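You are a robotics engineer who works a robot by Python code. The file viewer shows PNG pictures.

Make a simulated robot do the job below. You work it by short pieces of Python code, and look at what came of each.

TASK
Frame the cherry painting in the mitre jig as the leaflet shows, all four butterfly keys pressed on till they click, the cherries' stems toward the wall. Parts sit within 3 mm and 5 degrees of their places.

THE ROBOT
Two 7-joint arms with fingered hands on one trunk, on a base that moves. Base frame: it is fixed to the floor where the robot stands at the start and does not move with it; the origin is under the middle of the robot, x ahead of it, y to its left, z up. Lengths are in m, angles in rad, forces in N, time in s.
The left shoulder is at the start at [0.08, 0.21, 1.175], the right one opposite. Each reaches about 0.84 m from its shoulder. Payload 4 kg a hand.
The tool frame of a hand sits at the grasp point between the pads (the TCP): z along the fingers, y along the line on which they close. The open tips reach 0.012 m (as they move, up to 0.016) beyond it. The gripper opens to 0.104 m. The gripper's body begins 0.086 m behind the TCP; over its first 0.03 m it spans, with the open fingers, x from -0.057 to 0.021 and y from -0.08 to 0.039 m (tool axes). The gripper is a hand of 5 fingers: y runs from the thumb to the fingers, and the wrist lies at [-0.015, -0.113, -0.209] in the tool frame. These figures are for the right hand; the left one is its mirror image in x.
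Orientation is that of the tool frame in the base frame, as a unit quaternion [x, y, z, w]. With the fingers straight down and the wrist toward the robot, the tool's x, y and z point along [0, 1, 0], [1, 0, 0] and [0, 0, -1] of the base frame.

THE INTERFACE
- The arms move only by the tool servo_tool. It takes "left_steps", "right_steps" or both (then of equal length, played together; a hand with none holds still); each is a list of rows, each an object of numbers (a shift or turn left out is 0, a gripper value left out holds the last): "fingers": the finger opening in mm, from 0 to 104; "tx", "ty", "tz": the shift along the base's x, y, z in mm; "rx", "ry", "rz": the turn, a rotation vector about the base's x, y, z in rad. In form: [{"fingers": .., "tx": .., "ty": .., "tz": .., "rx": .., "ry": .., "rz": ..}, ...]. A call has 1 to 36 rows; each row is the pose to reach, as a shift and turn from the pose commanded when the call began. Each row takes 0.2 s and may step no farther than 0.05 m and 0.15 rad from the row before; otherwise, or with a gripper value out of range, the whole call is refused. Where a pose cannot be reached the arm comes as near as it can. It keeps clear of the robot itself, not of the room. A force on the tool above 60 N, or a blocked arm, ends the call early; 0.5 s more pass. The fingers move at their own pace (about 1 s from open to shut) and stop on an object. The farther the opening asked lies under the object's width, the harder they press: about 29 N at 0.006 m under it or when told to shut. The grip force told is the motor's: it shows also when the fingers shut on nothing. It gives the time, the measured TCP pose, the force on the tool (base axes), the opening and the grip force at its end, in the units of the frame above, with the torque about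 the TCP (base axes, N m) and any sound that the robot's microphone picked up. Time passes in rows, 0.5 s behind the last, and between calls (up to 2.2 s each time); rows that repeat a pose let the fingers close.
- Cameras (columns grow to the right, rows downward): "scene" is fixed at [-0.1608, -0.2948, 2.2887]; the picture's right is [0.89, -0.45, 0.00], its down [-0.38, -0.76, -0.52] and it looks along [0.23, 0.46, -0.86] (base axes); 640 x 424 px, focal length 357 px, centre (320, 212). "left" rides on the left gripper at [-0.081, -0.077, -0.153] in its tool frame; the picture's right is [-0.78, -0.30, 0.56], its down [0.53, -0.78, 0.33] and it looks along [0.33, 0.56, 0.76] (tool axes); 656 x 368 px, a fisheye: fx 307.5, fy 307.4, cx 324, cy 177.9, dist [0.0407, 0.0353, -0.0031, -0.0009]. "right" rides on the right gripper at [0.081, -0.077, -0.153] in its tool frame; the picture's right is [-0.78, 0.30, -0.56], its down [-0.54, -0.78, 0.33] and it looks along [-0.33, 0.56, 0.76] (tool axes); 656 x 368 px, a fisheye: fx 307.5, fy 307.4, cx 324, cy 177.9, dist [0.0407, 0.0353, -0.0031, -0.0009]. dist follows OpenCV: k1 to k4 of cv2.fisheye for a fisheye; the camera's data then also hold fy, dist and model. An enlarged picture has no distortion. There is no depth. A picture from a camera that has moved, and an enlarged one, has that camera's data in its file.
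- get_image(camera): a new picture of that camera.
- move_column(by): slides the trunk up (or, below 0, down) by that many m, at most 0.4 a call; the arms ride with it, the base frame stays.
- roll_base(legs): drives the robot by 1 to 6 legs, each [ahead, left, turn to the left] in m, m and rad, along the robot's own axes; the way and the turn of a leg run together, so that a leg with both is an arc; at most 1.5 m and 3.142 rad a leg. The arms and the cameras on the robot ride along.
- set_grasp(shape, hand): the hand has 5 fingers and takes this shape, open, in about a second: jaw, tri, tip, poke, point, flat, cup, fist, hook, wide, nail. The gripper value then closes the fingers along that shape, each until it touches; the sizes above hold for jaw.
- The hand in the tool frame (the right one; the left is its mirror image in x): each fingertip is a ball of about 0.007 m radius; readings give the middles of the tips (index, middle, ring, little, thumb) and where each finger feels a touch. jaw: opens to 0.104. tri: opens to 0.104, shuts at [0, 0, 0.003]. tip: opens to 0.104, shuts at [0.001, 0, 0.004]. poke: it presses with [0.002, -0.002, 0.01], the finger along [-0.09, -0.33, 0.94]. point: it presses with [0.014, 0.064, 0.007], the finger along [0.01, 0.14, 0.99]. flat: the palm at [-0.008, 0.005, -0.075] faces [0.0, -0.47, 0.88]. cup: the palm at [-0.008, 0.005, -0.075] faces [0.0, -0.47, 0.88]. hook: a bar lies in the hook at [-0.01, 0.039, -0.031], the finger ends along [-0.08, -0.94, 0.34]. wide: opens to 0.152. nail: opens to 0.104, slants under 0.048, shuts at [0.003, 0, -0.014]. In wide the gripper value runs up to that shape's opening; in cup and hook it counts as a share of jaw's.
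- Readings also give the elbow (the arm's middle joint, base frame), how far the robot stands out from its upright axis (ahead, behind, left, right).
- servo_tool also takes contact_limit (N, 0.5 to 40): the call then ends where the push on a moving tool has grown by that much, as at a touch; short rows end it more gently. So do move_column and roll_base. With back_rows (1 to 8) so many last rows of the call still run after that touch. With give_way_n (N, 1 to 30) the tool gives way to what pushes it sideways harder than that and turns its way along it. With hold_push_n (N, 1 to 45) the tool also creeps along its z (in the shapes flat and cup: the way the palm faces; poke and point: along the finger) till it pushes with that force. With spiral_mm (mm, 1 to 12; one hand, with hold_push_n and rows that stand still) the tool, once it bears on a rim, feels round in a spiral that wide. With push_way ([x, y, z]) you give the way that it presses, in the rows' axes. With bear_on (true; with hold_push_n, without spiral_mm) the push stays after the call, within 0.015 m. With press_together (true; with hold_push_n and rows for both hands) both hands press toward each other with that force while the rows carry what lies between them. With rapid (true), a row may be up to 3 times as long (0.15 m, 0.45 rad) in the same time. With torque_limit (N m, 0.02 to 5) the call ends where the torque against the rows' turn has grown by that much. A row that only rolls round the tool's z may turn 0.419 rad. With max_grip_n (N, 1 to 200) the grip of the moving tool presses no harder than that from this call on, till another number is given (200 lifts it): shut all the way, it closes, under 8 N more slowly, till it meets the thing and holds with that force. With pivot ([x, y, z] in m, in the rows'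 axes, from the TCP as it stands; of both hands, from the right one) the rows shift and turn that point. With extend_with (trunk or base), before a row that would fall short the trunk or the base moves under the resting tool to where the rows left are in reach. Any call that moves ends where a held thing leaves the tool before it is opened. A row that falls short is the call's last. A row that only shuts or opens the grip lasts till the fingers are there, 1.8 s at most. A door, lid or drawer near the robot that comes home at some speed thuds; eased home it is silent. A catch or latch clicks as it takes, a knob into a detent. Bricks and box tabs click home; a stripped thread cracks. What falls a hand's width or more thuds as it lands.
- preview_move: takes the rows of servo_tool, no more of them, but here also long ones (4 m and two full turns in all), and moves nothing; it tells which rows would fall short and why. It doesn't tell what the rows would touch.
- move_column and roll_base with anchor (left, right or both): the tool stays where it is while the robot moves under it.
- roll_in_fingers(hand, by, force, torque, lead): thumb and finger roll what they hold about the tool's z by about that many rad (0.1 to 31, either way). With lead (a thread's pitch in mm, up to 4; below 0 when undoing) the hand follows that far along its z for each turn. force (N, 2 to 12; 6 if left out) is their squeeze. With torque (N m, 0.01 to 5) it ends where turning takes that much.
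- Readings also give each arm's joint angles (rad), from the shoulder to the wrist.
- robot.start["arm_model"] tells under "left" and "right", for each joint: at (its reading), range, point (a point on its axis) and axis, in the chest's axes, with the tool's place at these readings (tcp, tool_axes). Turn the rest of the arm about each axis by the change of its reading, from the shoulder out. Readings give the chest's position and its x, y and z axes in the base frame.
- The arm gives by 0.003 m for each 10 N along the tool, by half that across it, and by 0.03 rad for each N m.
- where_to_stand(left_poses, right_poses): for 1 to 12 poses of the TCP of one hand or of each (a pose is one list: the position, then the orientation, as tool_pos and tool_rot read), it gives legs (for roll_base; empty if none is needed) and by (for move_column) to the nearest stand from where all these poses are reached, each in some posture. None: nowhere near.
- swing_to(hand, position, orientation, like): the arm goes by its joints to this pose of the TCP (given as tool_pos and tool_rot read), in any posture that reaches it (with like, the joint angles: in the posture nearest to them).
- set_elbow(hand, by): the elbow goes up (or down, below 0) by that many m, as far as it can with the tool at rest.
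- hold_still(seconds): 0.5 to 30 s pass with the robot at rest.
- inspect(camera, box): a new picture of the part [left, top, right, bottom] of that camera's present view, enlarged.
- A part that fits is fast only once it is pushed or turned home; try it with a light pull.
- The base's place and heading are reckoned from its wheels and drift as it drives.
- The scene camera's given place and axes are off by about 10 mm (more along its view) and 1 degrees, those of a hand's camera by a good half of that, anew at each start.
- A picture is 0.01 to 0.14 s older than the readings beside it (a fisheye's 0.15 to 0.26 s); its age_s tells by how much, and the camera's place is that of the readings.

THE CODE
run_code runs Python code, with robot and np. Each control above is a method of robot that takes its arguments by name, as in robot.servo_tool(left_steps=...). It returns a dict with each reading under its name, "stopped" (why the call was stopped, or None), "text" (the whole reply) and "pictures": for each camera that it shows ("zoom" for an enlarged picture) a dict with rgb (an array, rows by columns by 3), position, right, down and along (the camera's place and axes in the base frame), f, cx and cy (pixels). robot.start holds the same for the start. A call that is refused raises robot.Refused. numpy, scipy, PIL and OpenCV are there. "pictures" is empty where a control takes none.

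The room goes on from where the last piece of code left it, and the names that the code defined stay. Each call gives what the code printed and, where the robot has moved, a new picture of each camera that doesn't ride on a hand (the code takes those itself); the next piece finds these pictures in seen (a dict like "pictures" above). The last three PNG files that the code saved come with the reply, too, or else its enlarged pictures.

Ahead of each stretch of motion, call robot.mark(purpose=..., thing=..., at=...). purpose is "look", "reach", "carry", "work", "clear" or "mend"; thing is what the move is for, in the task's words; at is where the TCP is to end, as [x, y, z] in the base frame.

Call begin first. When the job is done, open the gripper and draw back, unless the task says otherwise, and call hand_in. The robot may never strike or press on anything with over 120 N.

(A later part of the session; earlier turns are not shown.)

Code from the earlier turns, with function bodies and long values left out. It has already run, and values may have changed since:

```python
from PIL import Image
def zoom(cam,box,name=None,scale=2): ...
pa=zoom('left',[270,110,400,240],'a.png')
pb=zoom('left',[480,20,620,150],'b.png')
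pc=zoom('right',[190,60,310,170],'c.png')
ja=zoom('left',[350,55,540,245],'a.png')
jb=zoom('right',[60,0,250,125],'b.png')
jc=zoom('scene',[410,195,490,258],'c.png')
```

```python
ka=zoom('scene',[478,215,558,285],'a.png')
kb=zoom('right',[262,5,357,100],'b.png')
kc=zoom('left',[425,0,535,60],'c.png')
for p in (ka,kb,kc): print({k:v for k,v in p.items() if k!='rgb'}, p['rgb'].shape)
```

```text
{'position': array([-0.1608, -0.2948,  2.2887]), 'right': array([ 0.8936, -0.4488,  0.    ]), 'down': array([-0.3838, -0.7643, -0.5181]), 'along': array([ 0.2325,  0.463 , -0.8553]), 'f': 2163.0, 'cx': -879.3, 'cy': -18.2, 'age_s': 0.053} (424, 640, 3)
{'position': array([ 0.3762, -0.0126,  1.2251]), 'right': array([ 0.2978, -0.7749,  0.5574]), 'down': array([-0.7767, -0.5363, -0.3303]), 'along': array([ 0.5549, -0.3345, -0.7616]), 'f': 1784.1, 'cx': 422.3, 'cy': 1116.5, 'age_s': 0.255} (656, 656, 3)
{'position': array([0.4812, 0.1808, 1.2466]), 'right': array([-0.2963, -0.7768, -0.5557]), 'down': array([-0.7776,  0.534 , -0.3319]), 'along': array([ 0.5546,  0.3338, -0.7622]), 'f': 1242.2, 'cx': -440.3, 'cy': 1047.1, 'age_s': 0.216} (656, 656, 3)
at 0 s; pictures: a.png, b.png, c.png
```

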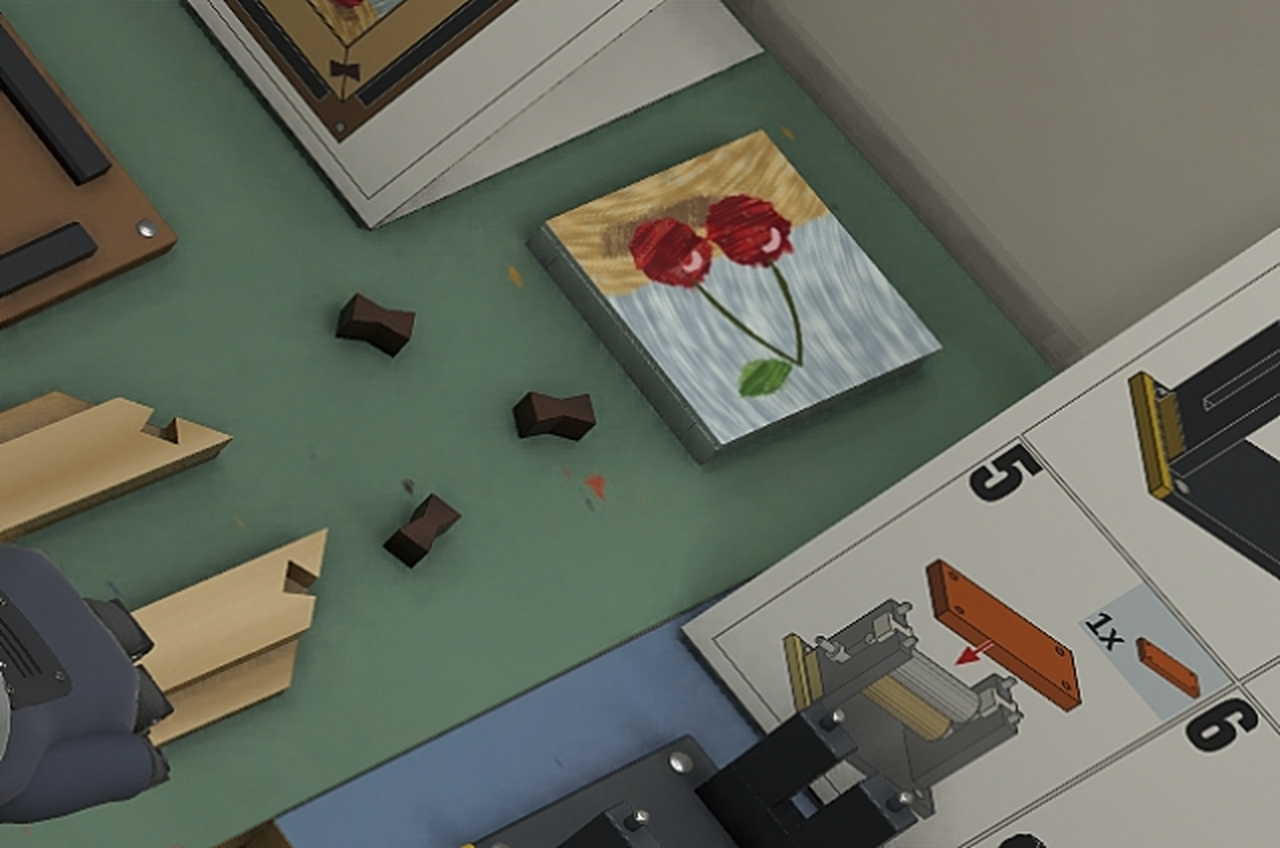

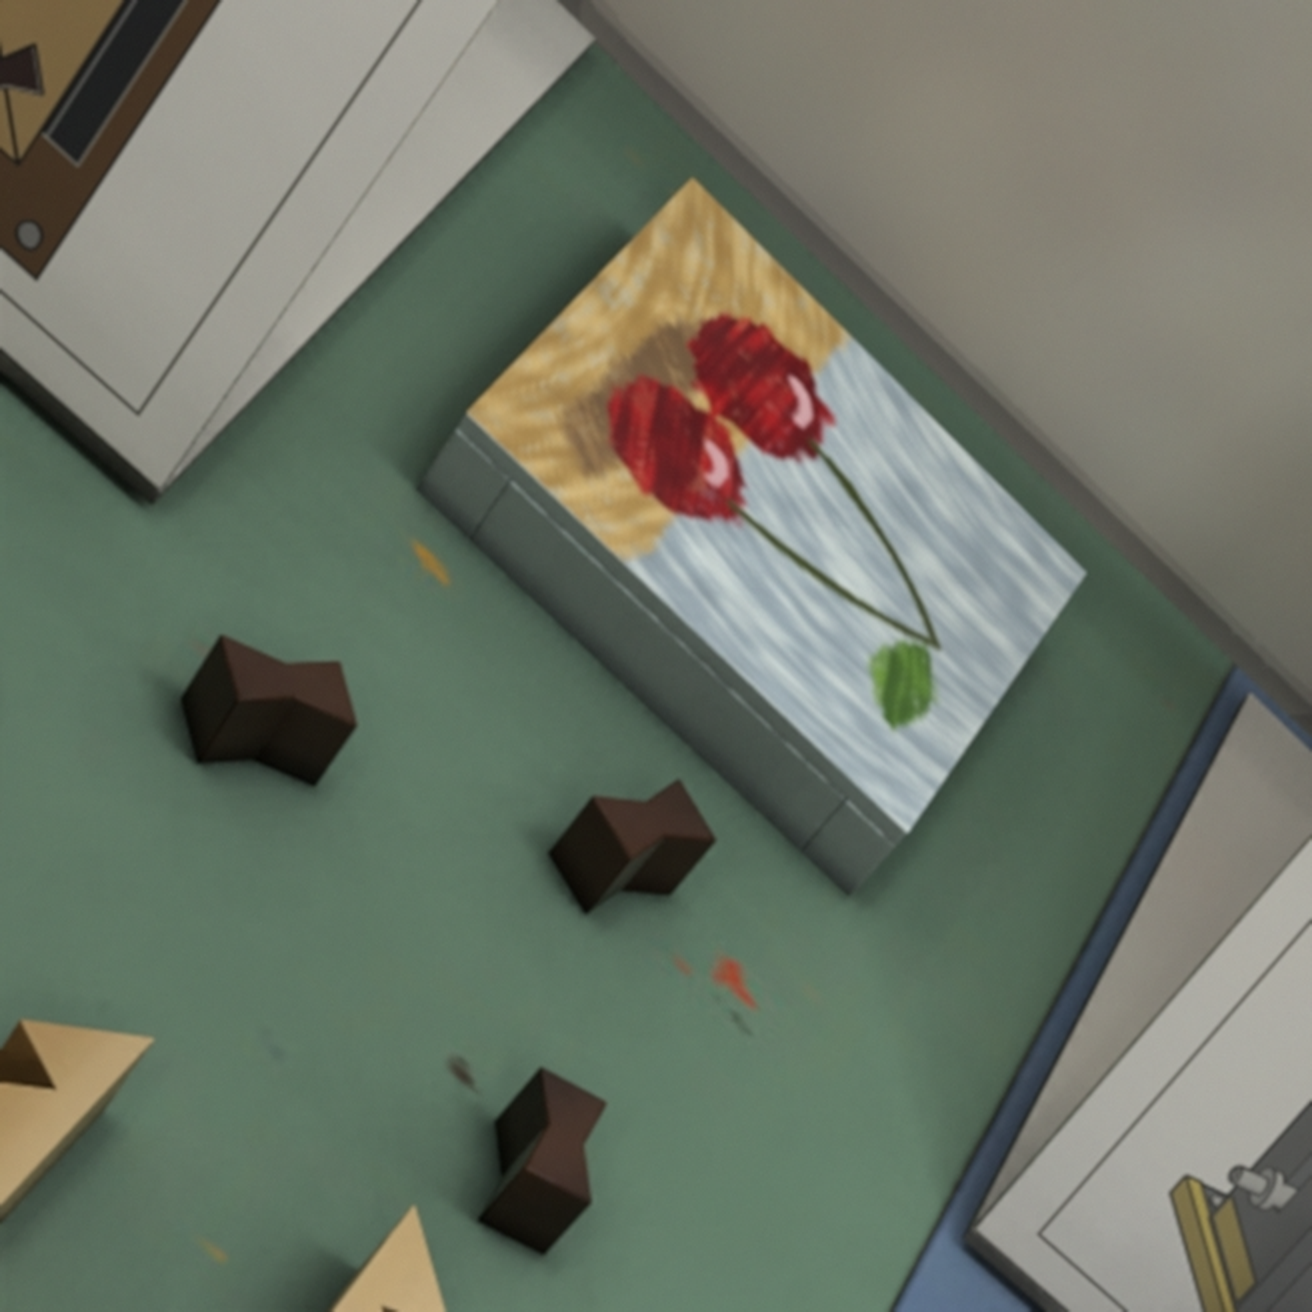

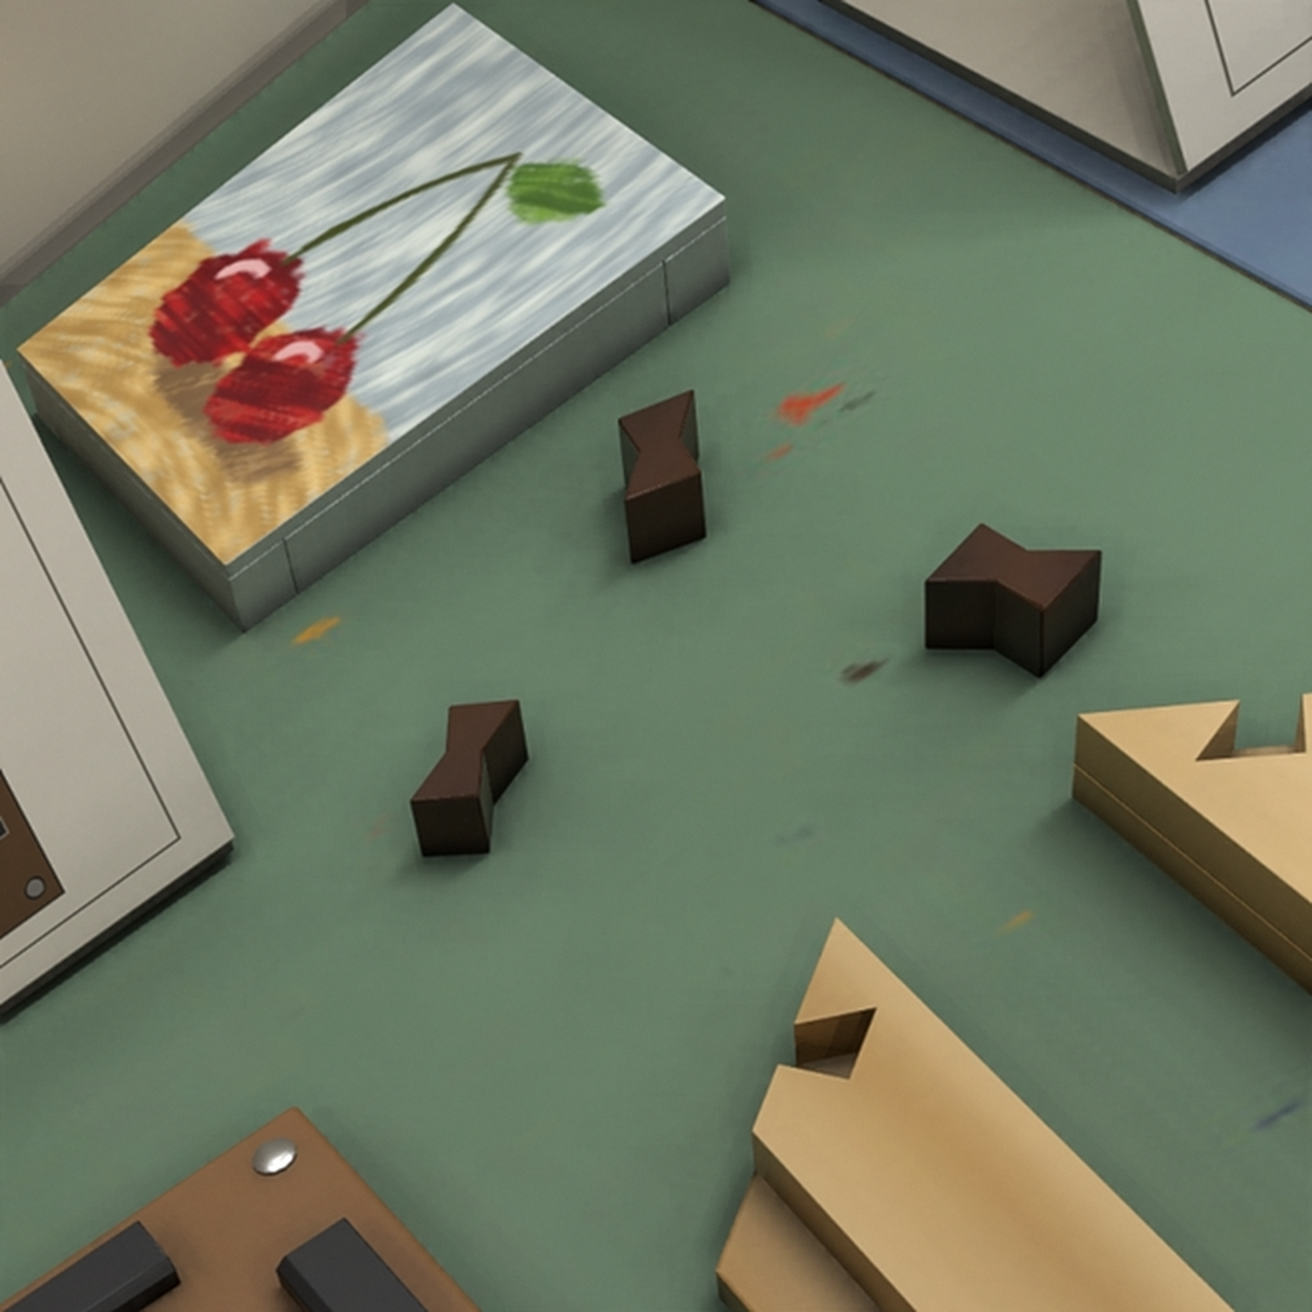

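```python
kd=zoom('left',[310,230,366,286],'a.png')
ke=zoom('scene',[395,165,475,218],'b.png')
kf=zoom('scene',[450,240,520,286],'c.png')
for p in (kd,ke,kf): print({k:v for k,v in p.items() if k!='rgb'}, p['rgb'].shape)
```

```text
{'position': array([0.4812, 0.1808, 1.2466]), 'right': array([-0.2963, -0.7768, -0.5557]), 'down': array([-0.7776,  0.534 , -0.3319]), 'along': array([ 0.5546,  0.3338, -0.7622]), 'f': 2447.2, 'cx': 211.4, 'cy': -330.3, 'age_s': 0.216} (656, 656, 3)
{'position': array([-0.1608, -0.2948,  2.2887]), 'right': array([ 0.8936, -0.4488,  0.    ]), 'down': array([-0.3838, -0.7643, -0.5181]), 'along': array([ 0.2325,  0.463 , -0.8553]), 'f': 2856.7, 'cx': -600.0, 'cy': 376.0, 'age_s': 0.053} (424, 640, 3)
{'position': array([-0.1608, -0.2948,  2.2887]), 'right': array([ 0.8936, -0.4488,  0.    ]), 'down': array([-0.3838, -0.7643, -0.5181]), 'along': array([ 0.2325,  0.463 , -0.8553]), 'f': 3264.8, 'cx': -1188.6, 'cy': -254.3, 'age_s': 0.053} (424, 640, 3)
at 0 s; pictures: a.png, b.png, c.png
```

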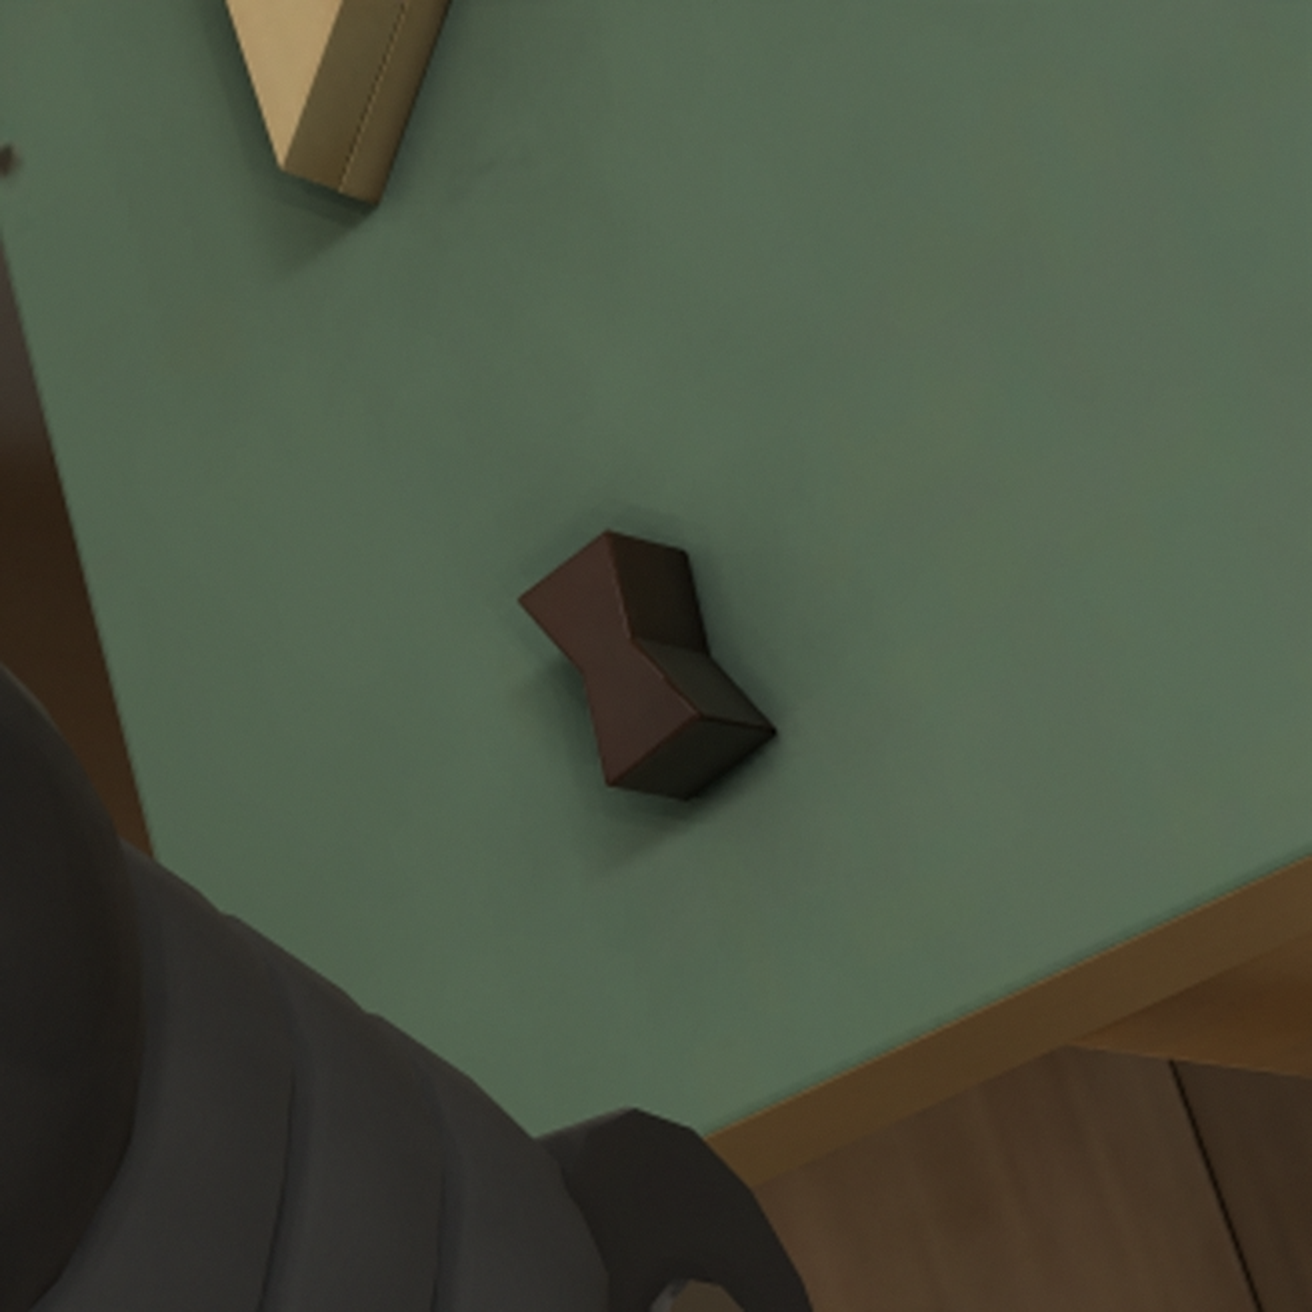

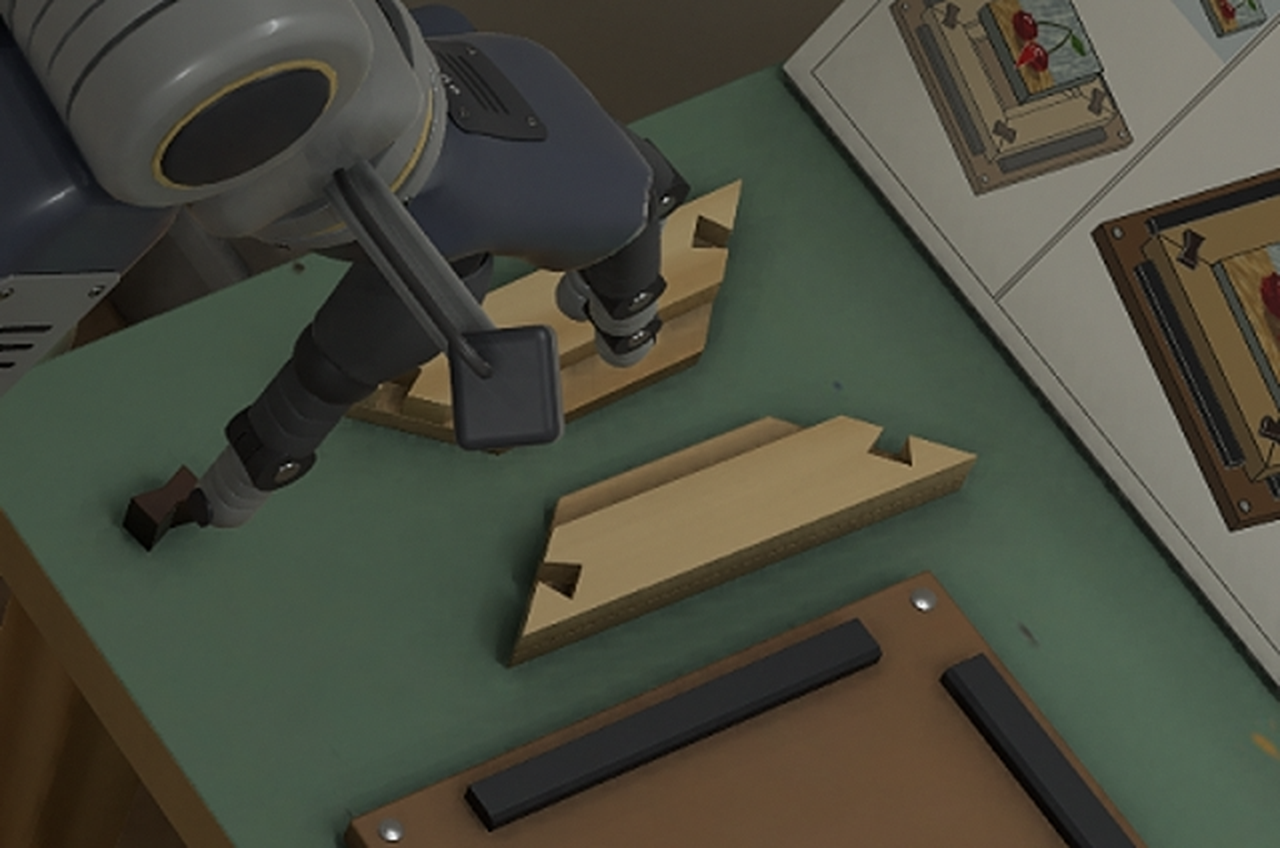

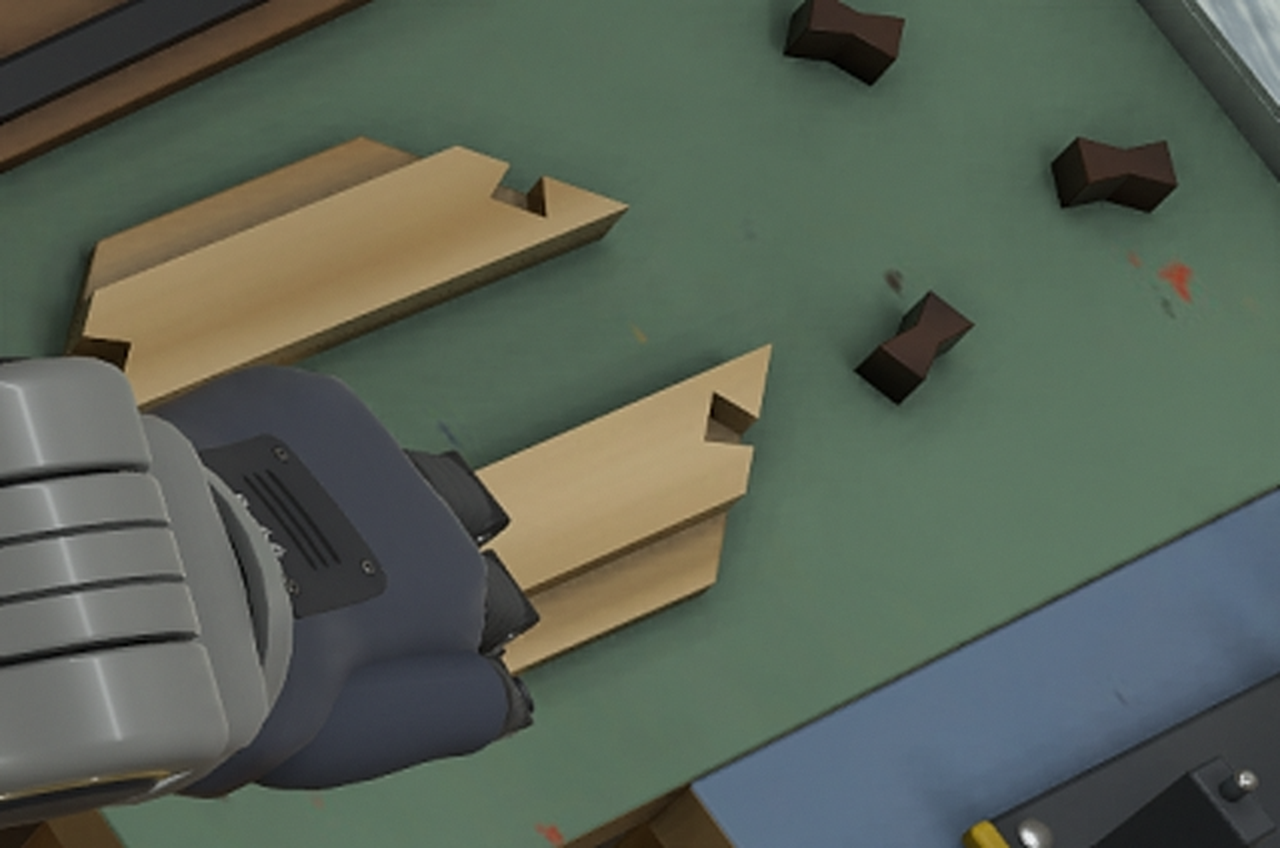

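```python
from scipy.spatial.transform import Rotation as Rot
from scipy.optimize import least_squares
np.set_printoptions(precision=4,suppress=True,linewidth=160)
def camR(p):
    M=np.array([p['right'],p['down'],p['along']]).T
    U,_,Vt=np.linalg.svd(M); return U@Vt
S=robot.start
TP0={'left':(np.array(S['left_tool_pos']),Rot.from_quat(S['left_tool_rot']).as_matrix()),'right':(np.array(S['right_tool_pos']),Rot.from_quat(S['right_tool_rot']).as_matrix())}
def tag(p,c): p['cam']=c; return p
for p in (pa,pb,ja,kc,kd): tag(p,'left')
for p in (pc,jb,kb): tag(p,'right')
for p in (jc,ka,ke,kf): tag(p,'scene')
def campose(p,corr):
    R=camR(p); c=corr[p['cam']]
    return np.array(p['position'])+R@c[:3], R@Rot.from_rotvec(c[3:6]).as_matrix()
def proj(p,X,corr,sc=2):
    o,R=campose(p,corr); q=(np.atleast_2d(X)-o)@R
    return (np.c_[q[:,0]/q[:,2]*p['f']+p['cx'],q[:,1]/q[:,2]*p['f']+p['cy']])*sc
def ray(p,uv,corr,sc=2):
    o,R=campose(p,corr); d=R@np.array([(uv[0]/sc-p['cx'])/p['f'],(uv[1]/sc-p['cy'])/p['f'],1]); return o,d/np.linalg.norm(d)
def onz(p,uv,z,corr,sc=2):
    o,d=ray(p,uv,corr,sc); return o+d*(z-o[2])/d[2]
OBS=[]
def add(p,obj,**k):
    for n,uv in k.items(): OBS.append((p,obj,n,np.array(uv,float)))
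add(pa,'B',f_tip=(698,152),f_om=(656,251),f_od=(706,246),f_id=(677,310),f_im=(639,290),f_in=(613,350),f_led=(604,467),n_led=(716,797),n_in=(772,806),n_im=(833,826),n_id=(845,763),n_od=(909,783),n_om=(871,839),n_tip=(975,873),n_tipb=(1024,905))
add(pa,'A',f_om=(301,518),f_od=(275,561),f_id=(323,571),f_im=(333,519),f_in=(384,529),f_led=(490,563),f_ledb=(511,577),n_led=(609,878),n_ledb=(629,893),n_in=(537,966),n_im=(513,1037),n_id=(471,1009),n_od=(445,1080),n_om=(496,1081),n_tip=(455,1193),n_tipb=(514,1217))
add(pb,'C',f_tip=(214,587),f_om=(188,651),f_od=(238,641),f_id=(221,684),f_im=(178,676),f_in=(163,717),f_led=(141,802),n_led=(303,992),n_in=(403,982),n_im=(472,988),n_id=(471,946),n_od=(546,951),n_om=(515,993),n_tip=(634,1005),n_tipb=(622,1043))
add(pb,'D',f_tip=(360,464),f_tipb=(357,513),f_om=(458,456),f_od=(431,491),f_id=(497,487),f_im=(496,451),f_in=(562,446),f_led=(657,469),n_led=(910,645),n_in=(901,688),n_im=(885,740),n_id=(817,730),n_od=(800,783),n_om=(875,772),n_tip=(848,857),n_tipb=(827,903))
add(pc,'C',f_tip=(867,326),f_om=(756,312),f_od=(785,369),f_id=(710,359),f_im=(711,305),f_in=(638,294),f_led=(499,318),n_led=(217,587),n_in=(259,665),n_im=(273,745),n_id=(350,732),n_od=(367,814),n_om=(285,796),n_tip=(310,930),n_tipb=(278,982))
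add(pc,'D',f_tip=(1087,467),f_om=(1116,570),f_od=(1059,553),f_id=(1079,621),f_im=(1128,610),f_in=(1147,675),f_led=(1146,803),n_led=(953,1097),n_in=(870,1075),n_im=(796,1078),n_id=(796,1012),n_od=(714,1014),n_om=(748,1081),n_tip=(615,1086),n_tipb=(574,1134))
add(jb,'B',n_tip=(293,287),n_tipb=(303,344),f_tip=(731,149),f_tipb=(731,202),f_in=(577,93),n_in=(279,170))
add(jb,'A',n_led=(177,82),n_ledb=(180,108),f_led=(394,21),f_ledb=(396,46))
add(jc,'B',n_tip=(340,132),n_tipb=(330,156)); add(jc,'C',f_tip=(1103,755),f_in=(977,710),f_led=(906,704),n_led=(711,781))
add(ka,'C',f_tip=(233,438)); add(ka,'D',f_tip=(327,528)); add(kb,'C',f_tip=(154,1040)); add(kb,'D',f_tip=(414,1206)); add(kc,'C',f_tip=(837,918)); add(kc,'D',f_tip=(1078,716),f_tipb=(1073,796))
add(ke,'B',f_tip=(977,456),n_tip=(523,636),n_tipb=(511,666),f_in=(841,415),f_led=(769,417),n_led=(560,497)); add(ke,'A',f_tip=(742,179),f_led=(703,351))
add(kf,'C',f_tip=(629,207),f_in=(458,146),f_led=(361,137),n_led=(98,242)); add(kf,'D',f_tip=(771,344),f_in=(746,493),f_led=(716,582))
add(ja,'J',rFL=(78,593),rFR=(644,212),rNR=(1095,728),rNL=(328,1117),F_L_ot=(138,536),F_R_ot=(552,256),F_L_ib=(160,574),F_R_ib=(579,297),R_F_ot=(693,254),R_N_ot=(1021,629),R_N_ib=(964,672),N_R_ot=(975,783),N_L_ot=(415,1066),L_F_ot=(96,646),L_N_ot=(278,1025))
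add(jb,'J',rFL=(740,286),rFR=(1226,691),rNR=(905,998),rNL=(210,517),L_N_ot=(297,457),L_F_ot=(684,290),L_N_ib=(354,511),L_F_ib=(721,337),F_L_ot=(816,330),F_R_ot=(1171,629),F_L_ib=(790,356),F_R_ib=(1152,653),N_L_ot=(314,574),N_R_ot=(822,931),R_N_ot=(961,936),R_F_ot=(1195,712))
add(jc,'J',rFL=(676,102),rFR=(1006,523),rNR=(541,739),rNL=(228,297),L_N_ot=(295,258),L_F_ot=(621,116),L_N_ib=(312,295),L_F_ib=(640,151),F_L_ot=(726,147),F_R_ot=(966,453),F_L_ib=(691,168),F_R_ib=(932,475))
add(ka,'P',NL=(546,221),FL=(762,130),FR=(942,348),NR=(722,445),NLb=(527,243),NRb=(702,465))
add(kb,'P',NL=(468,412),FL=(693,178),FR=(1086,573),NR=(906,832),NLb=(420,485),NRb=(851,895))
add(kc,'P',NL=(228,565),FL=(18,350),FR=(454,3),NR=(725,197),NLb=(245,630),NRb=(729,283))
P0=dict(zt=0.80,L=0.17,w=0.035,W=0.052,H=0.02,h1=0.008,sm=0.022,sw=0.004,sW=0.007,sd=0.012,
 Ax=.6,Ay=.35,Aa=0,Bx=.6,By=.25,Ba=0,Cx=.6,Cy=-.05,Ca=0,Dx=.6,Dy=-.1,Da=0,Jx=.55,Jy=.1,Ja=0,zj=.012,hf=.008,fi=.085,fo=.1,fl=.07,rv=.1,rz=.002,Px=.8,Py=-.1,Pa=0,Pw=.05,Pl=.05,Ph=.02)
SG={'A':-1,'B':1,'C':1,'D':-1}  # ledge toward +y or -y
def railpt(g,n):
    e,k=n.split('_'); s=1 if e=='f' else -1; r=np.sqrt(.5)
    def mit(a,b): return (g['L']/2-a*r-b*r, a*r-b*r)
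    H=g['H']
    t={'tip':(g['L']/2,0,H),'tipb':(g['L']/2,0,0),'in':(g['L']/2-g['w'],g['w'],H),'led':(g['L']/2-g['W'],g['W'],g['h1']),'ledb':(g['L']/2-g['W'],g['W'],0),
       'om':(*mit(g['sm']-g['sw'],0),H),'im':(*mit(g['sm']+g['sw'],0),H),'od':(*mit(g['sm']-g['sW'],g['sd']),H),'id':(*mit(g['sm']+g['sW'],g['sd']),H)}[k]
    return np.array([s*t[0],t[1],t[2]])
def Rz(a): c,s=np.cos(a),np.sin(a); return np.array([[c,-s,0],[s,c,0],[0,0,1]])
DIRS={'F':np.array([1,0,0.]),'N':np.array([-1,0,0.]),'L':np.array([0,1,0.]),'R':np.array([0,-1,0.])}
def model(g,obj,n):
    if obj in 'ABCD': q=railpt(g,n)*[1,SG[obj],1]
    elif obj=='J':
        if n[0]=='r': q=(DIRS[n[1]]+DIRS[n[2]])*g['rv']+[0,0,g['zj']+g['rz']]
        else:
            a,b,k=n.split('_'); q=DIRS[a]*(g['fo'] if k[0]=='o' else g['fi'])+DIRS[b]*g['fl']+[0,0,g['zj']+(g['hf'] if k[1]=='t' else 0)]
    elif obj=='P': q=DIRS[n[0]]*g['Pw']+DIRS[n[1]]*g['Pl']+[0,0,0 if n[-1]=='b' else g['Ph']]
    return Rz(g[obj+'a'])@q+[g[obj+'x'],g[obj+'y'],g['zt']]
keys=list(P0); cams=['left','right','scene']
def unpack(x): return dict(zip(keys,x)),{c:x[len(keys)+6*i:len(keys)+6*i+6] for i,c in enumerate(cams)}
def res(x):
    g,corr=unpack(x); r=[(proj(p,model(g,o,n),corr)[0]-uv)/1.5 for p,o,n,uv in OBS]
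    r=np.concatenate(r)
    pr=np.r_[corr['left']/np.r_[[.0035]*3,[.006]*3],corr['right']/np.r_[[.0035]*3,[.006]*3],corr['scene']/np.r_[[.007,.007,.015],[.012]*3]]
    return np.r_[r,pr]
x0=np.r_[list(P0.values()),np.zeros(18)]
sol=least_squares(res,x0,x_scale=0.01)
G,CORR=unpack(sol.x); print({k:round(float(v),4) for k,v in G.items()}); print(CORR)
sd=np.sqrt(np.diag(np.linalg.inv(sol.jac.T@sol.jac))); print({k:round(float(v),4) for k,v in zip(keys,sd)})
r=sol.fun[:-18].reshape(-1,2)*1.5; print('rms',r.std())
for (p,o,n,uv),e in zip(OBS,r):
    if np.linalg.norm(e)>3.5: print(p['cam'],o,n,e)
```

```text
{'zt': 0.8098, 'L': 0.1624, 'w': 0.0296, 'W': 0.0435, 'H': 0.0182, 'h1': 0.0072, 'sm': 0.0249, 'sw': 0.004, 'sW': 0.0067, 'sd': 0.011, 'Ax': 0.7809, 'Ay': 0.413, 'Aa': -0.0053, 'Bx': 0.7802, 'By': 0.2985, 'Ba': -0.0672, 'Cx': 0.6962, 'Cy': -0.0062, 'Ca': -0.0947, 'Dx': 0.7021, 'Dy': -0.0515, 'Da': -0.0767, 'Jx': 0.7187, 'Jy': 0.1694, 'Ja': -0.0402, 'zj': 0.0131, 'hf': 0.0051, 'fi': 0.0825, 'fo': 0.0955, 'fl': 0.0691, 'rv': 0.0952, 'rz': -0.0013, 'Px': 0.9872, 'Py': -0.052, 'Pa': -0.0763, 'Pw': 0.0501, 'Pl': 0.0503, 'Ph': 0.018}
{'left': array([ 0.0009,  0.0029, -0.0053, -0.0033,  0.0033,  0.0047]), 'right': array([-0.0004, -0.0039,  0.0055,  0.0032,  0.0005, -0.0013]), 'scene': array([-0.0023, -0.0013, -0.0058,  0.0011, -0.0111,  0.0145])}
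{'zt': 0.0051, 'L': 0.0016, 'w': 0.0003, 'W': 0.0004, 'H': 0.0002, 'h1': 0.0002, 'sm': 0.0003, 'sw': 0.0001, 'sW': 0.0001, 'sd': 0.0001, 'Ax': 0.0046, 'Ay': 0.0044, 'Aa': 0.0041, 'Bx': 0.0045, 'By': 0.0036, 'Ba': 0.0039, 'Cx': 0.0039, 'Cy': 0.0028, 'Ca': 0.0038, 'Dx': 0.0039, 'Dy': 0.003, 'Da': 0.0038, 'Jx': 0.004, 'Jy': 0.0029, 'Ja': 0.0038, 'zj': 0.0004, 'hf': 0.0003, 'fi': 0.0008, 'fo': 0.0009, 'fl': 0.0007, 'rv': 0.0009, 'rz': 0.0004, 'Px': 0.0064, 'Py': 0.0035, 'Pa': 0.004, 'Pw': 0.0005, 'Pl': 0.0005, 'Ph': 0.0003}
rms 1.02676664762104
left A f_om [ 3.003  -5.1354]
left A f_in [-3.3917 -1.077 ]
at 0 s; pictures: none, as the robot has not moved
```

```python
KO={'K1':[(kc,'t',[(411,800),(479,796),(518,700),(450,706)]),(kc,'w',[(446,753),(482,750)]),(kc,'b',[(422,856),(489,853)]),(kb,'t',[(221,635),(238,698),(357,723),(340,661)]),(kb,'b',[(182,702),(199,764),(315,786)])],
'K2':[(kc,'t',[(626,498),(701,471),(693,390),(619,420)]),(kc,'b',[(632,563),(706,537)]),(kb,'t',[(595,797),(630,857),(715,838),(679,779)]),(kb,'b',[(549,853),(585,913),(669,895)])],
'K3':[(kc,'t',[(926,581),(982,523),(1101,551),(1043,610)]),(kc,'w',[(997,580),(1029,549)]),(kc,'b',[(926,648),(1041,677)]),(kb,'t',[(542,1068),(606,1103),(591,1201),(526,1167)]),(kb,'b',[(479,1220),(543,1254)])],
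'K4':[(kd,'t',[(518,600),(608,531),(699,715),(608,785)]),(kd,'w',[(582,672),(633,638)]),(kd,'b',[(686,551),(777,733),(689,801)])]}
def keypts(kind,kl,kw,kn,kh):
    if kind=='w': return np.array([[0,kn/2,kh],[0,-kn/2,kh]])
    z=kh if kind=='t' else 0
    return np.array([[a*kl/2,b*kw/2,z] for a in(1,-1) for b in(1,-1)])
x0=[.021,.013,.007,.016]
for k,v in KO.items():
    q=np.array([onz(v[0][0],uv,G['zt']+.016,CORR) for uv in v[0][2]]); c=q.mean(0)
    u=np.linalg.svd((q-c)[:,:2])[2][0]; x0+=[c[0],c[1],np.arctan2(u[1],u[0])]
def kres(x):
    r=[]
    for i,(k,v) in enumerate(KO.items()):
        cx,cy,a=x[4+3*i:7+3*i]
        for p,kind,uvs in v:
            Q=proj(p,keypts(kind,*x[:4])@Rz(a).T+[cx,cy,G['zt']],CORR)
            for uv in uvs:
                d=Q-uv; r.append(d[np.argmin(np.linalg.norm(d,axis=1))])
    return np.concatenate(r)
s=least_squares(kres,x0,x_scale=.01); print(s.x[:4],s.fun.std()); KEY0={k:s.x[4+3*i:7+3*i] for i,k in enumerate(KO)}; print(KEY0)
KD=s.x[:4]
zH=G['zt']+G['H']
for p,o in((pa,'B'),(pb,'C'),(pb,'D'),(pc,'C'),(pc,'D'),(pa,'A')):
    d={n:uv for pp,oo,n,uv in OBS if pp is p and oo==o}
    f=lambda a,b: np.linalg.norm(onz(p,d[a],zH,CORR)-onz(p,d[b],zH,CORR)) if a in d and b in d else None
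    print(o,f('f_tip','n_tip'),f('f_in','n_in'),f('f_od','n_od'))
# leaflet & table corners
for n,p,uv in [('leaf R front',ka,(372,230)),('leaf R back',ka,(765,52)),('leaf L front',ke,(783,68)),('table back R',kb,(1236,666)),('wringer leaf',ka,(683,630)),('table edge',ja,(305,1310)),('table edge',ja,(1310,842))]:
    print(n,onz(p,uv,G['zt'],CORR))
l1=zoom('left',[245,0,345,65],'a.png'); l2=zoom('left',[345,0,445,80],'b.png'); l3=zoom('left',[280,35,365,115],'c.png')
```

```text
[0.0212 0.012  0.0065 0.0153] 0.9141003683507521
{'K1': array([ 0.8614,  0.    , -0.8799]), 'K2': array([ 0.8942, -0.0596, -0.5235]), 'K3': array([ 0.8194, -0.0727, -2.8788]), 'K4': array([ 0.636 ,  0.3973, -3.0125])}
B 0.16242571687660629 0.10344480319363797 0.12137596541558329
C 0.16237066163752203 0.10311059196740263 0.12127864427024303
D 0.16234151053170326 0.10284262932350108 0.12160103009827675
C 0.16286053288966323 0.10354567299640868 0.12125054302275605
D 0.1625535771538936 0.1037066129803416 0.12107397387585038
A None 0.10202427158006498 0.12138082121174179
leaf R front [0.8933 0.0335 0.8098]
leaf R back [1.0821 0.0237 0.8098]
leaf L front [0.9139 0.4514 0.8098]
table back R [ 1.0754 -0.1475  0.8098]
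wringer leaf [ 0.8812 -0.1451  0.8098]
table edge [0.5903 0.2996 0.8098]
table edge [0.5809 0.061  0.8098]
at 0 s; pictures: a.png, b.png, c.png
```

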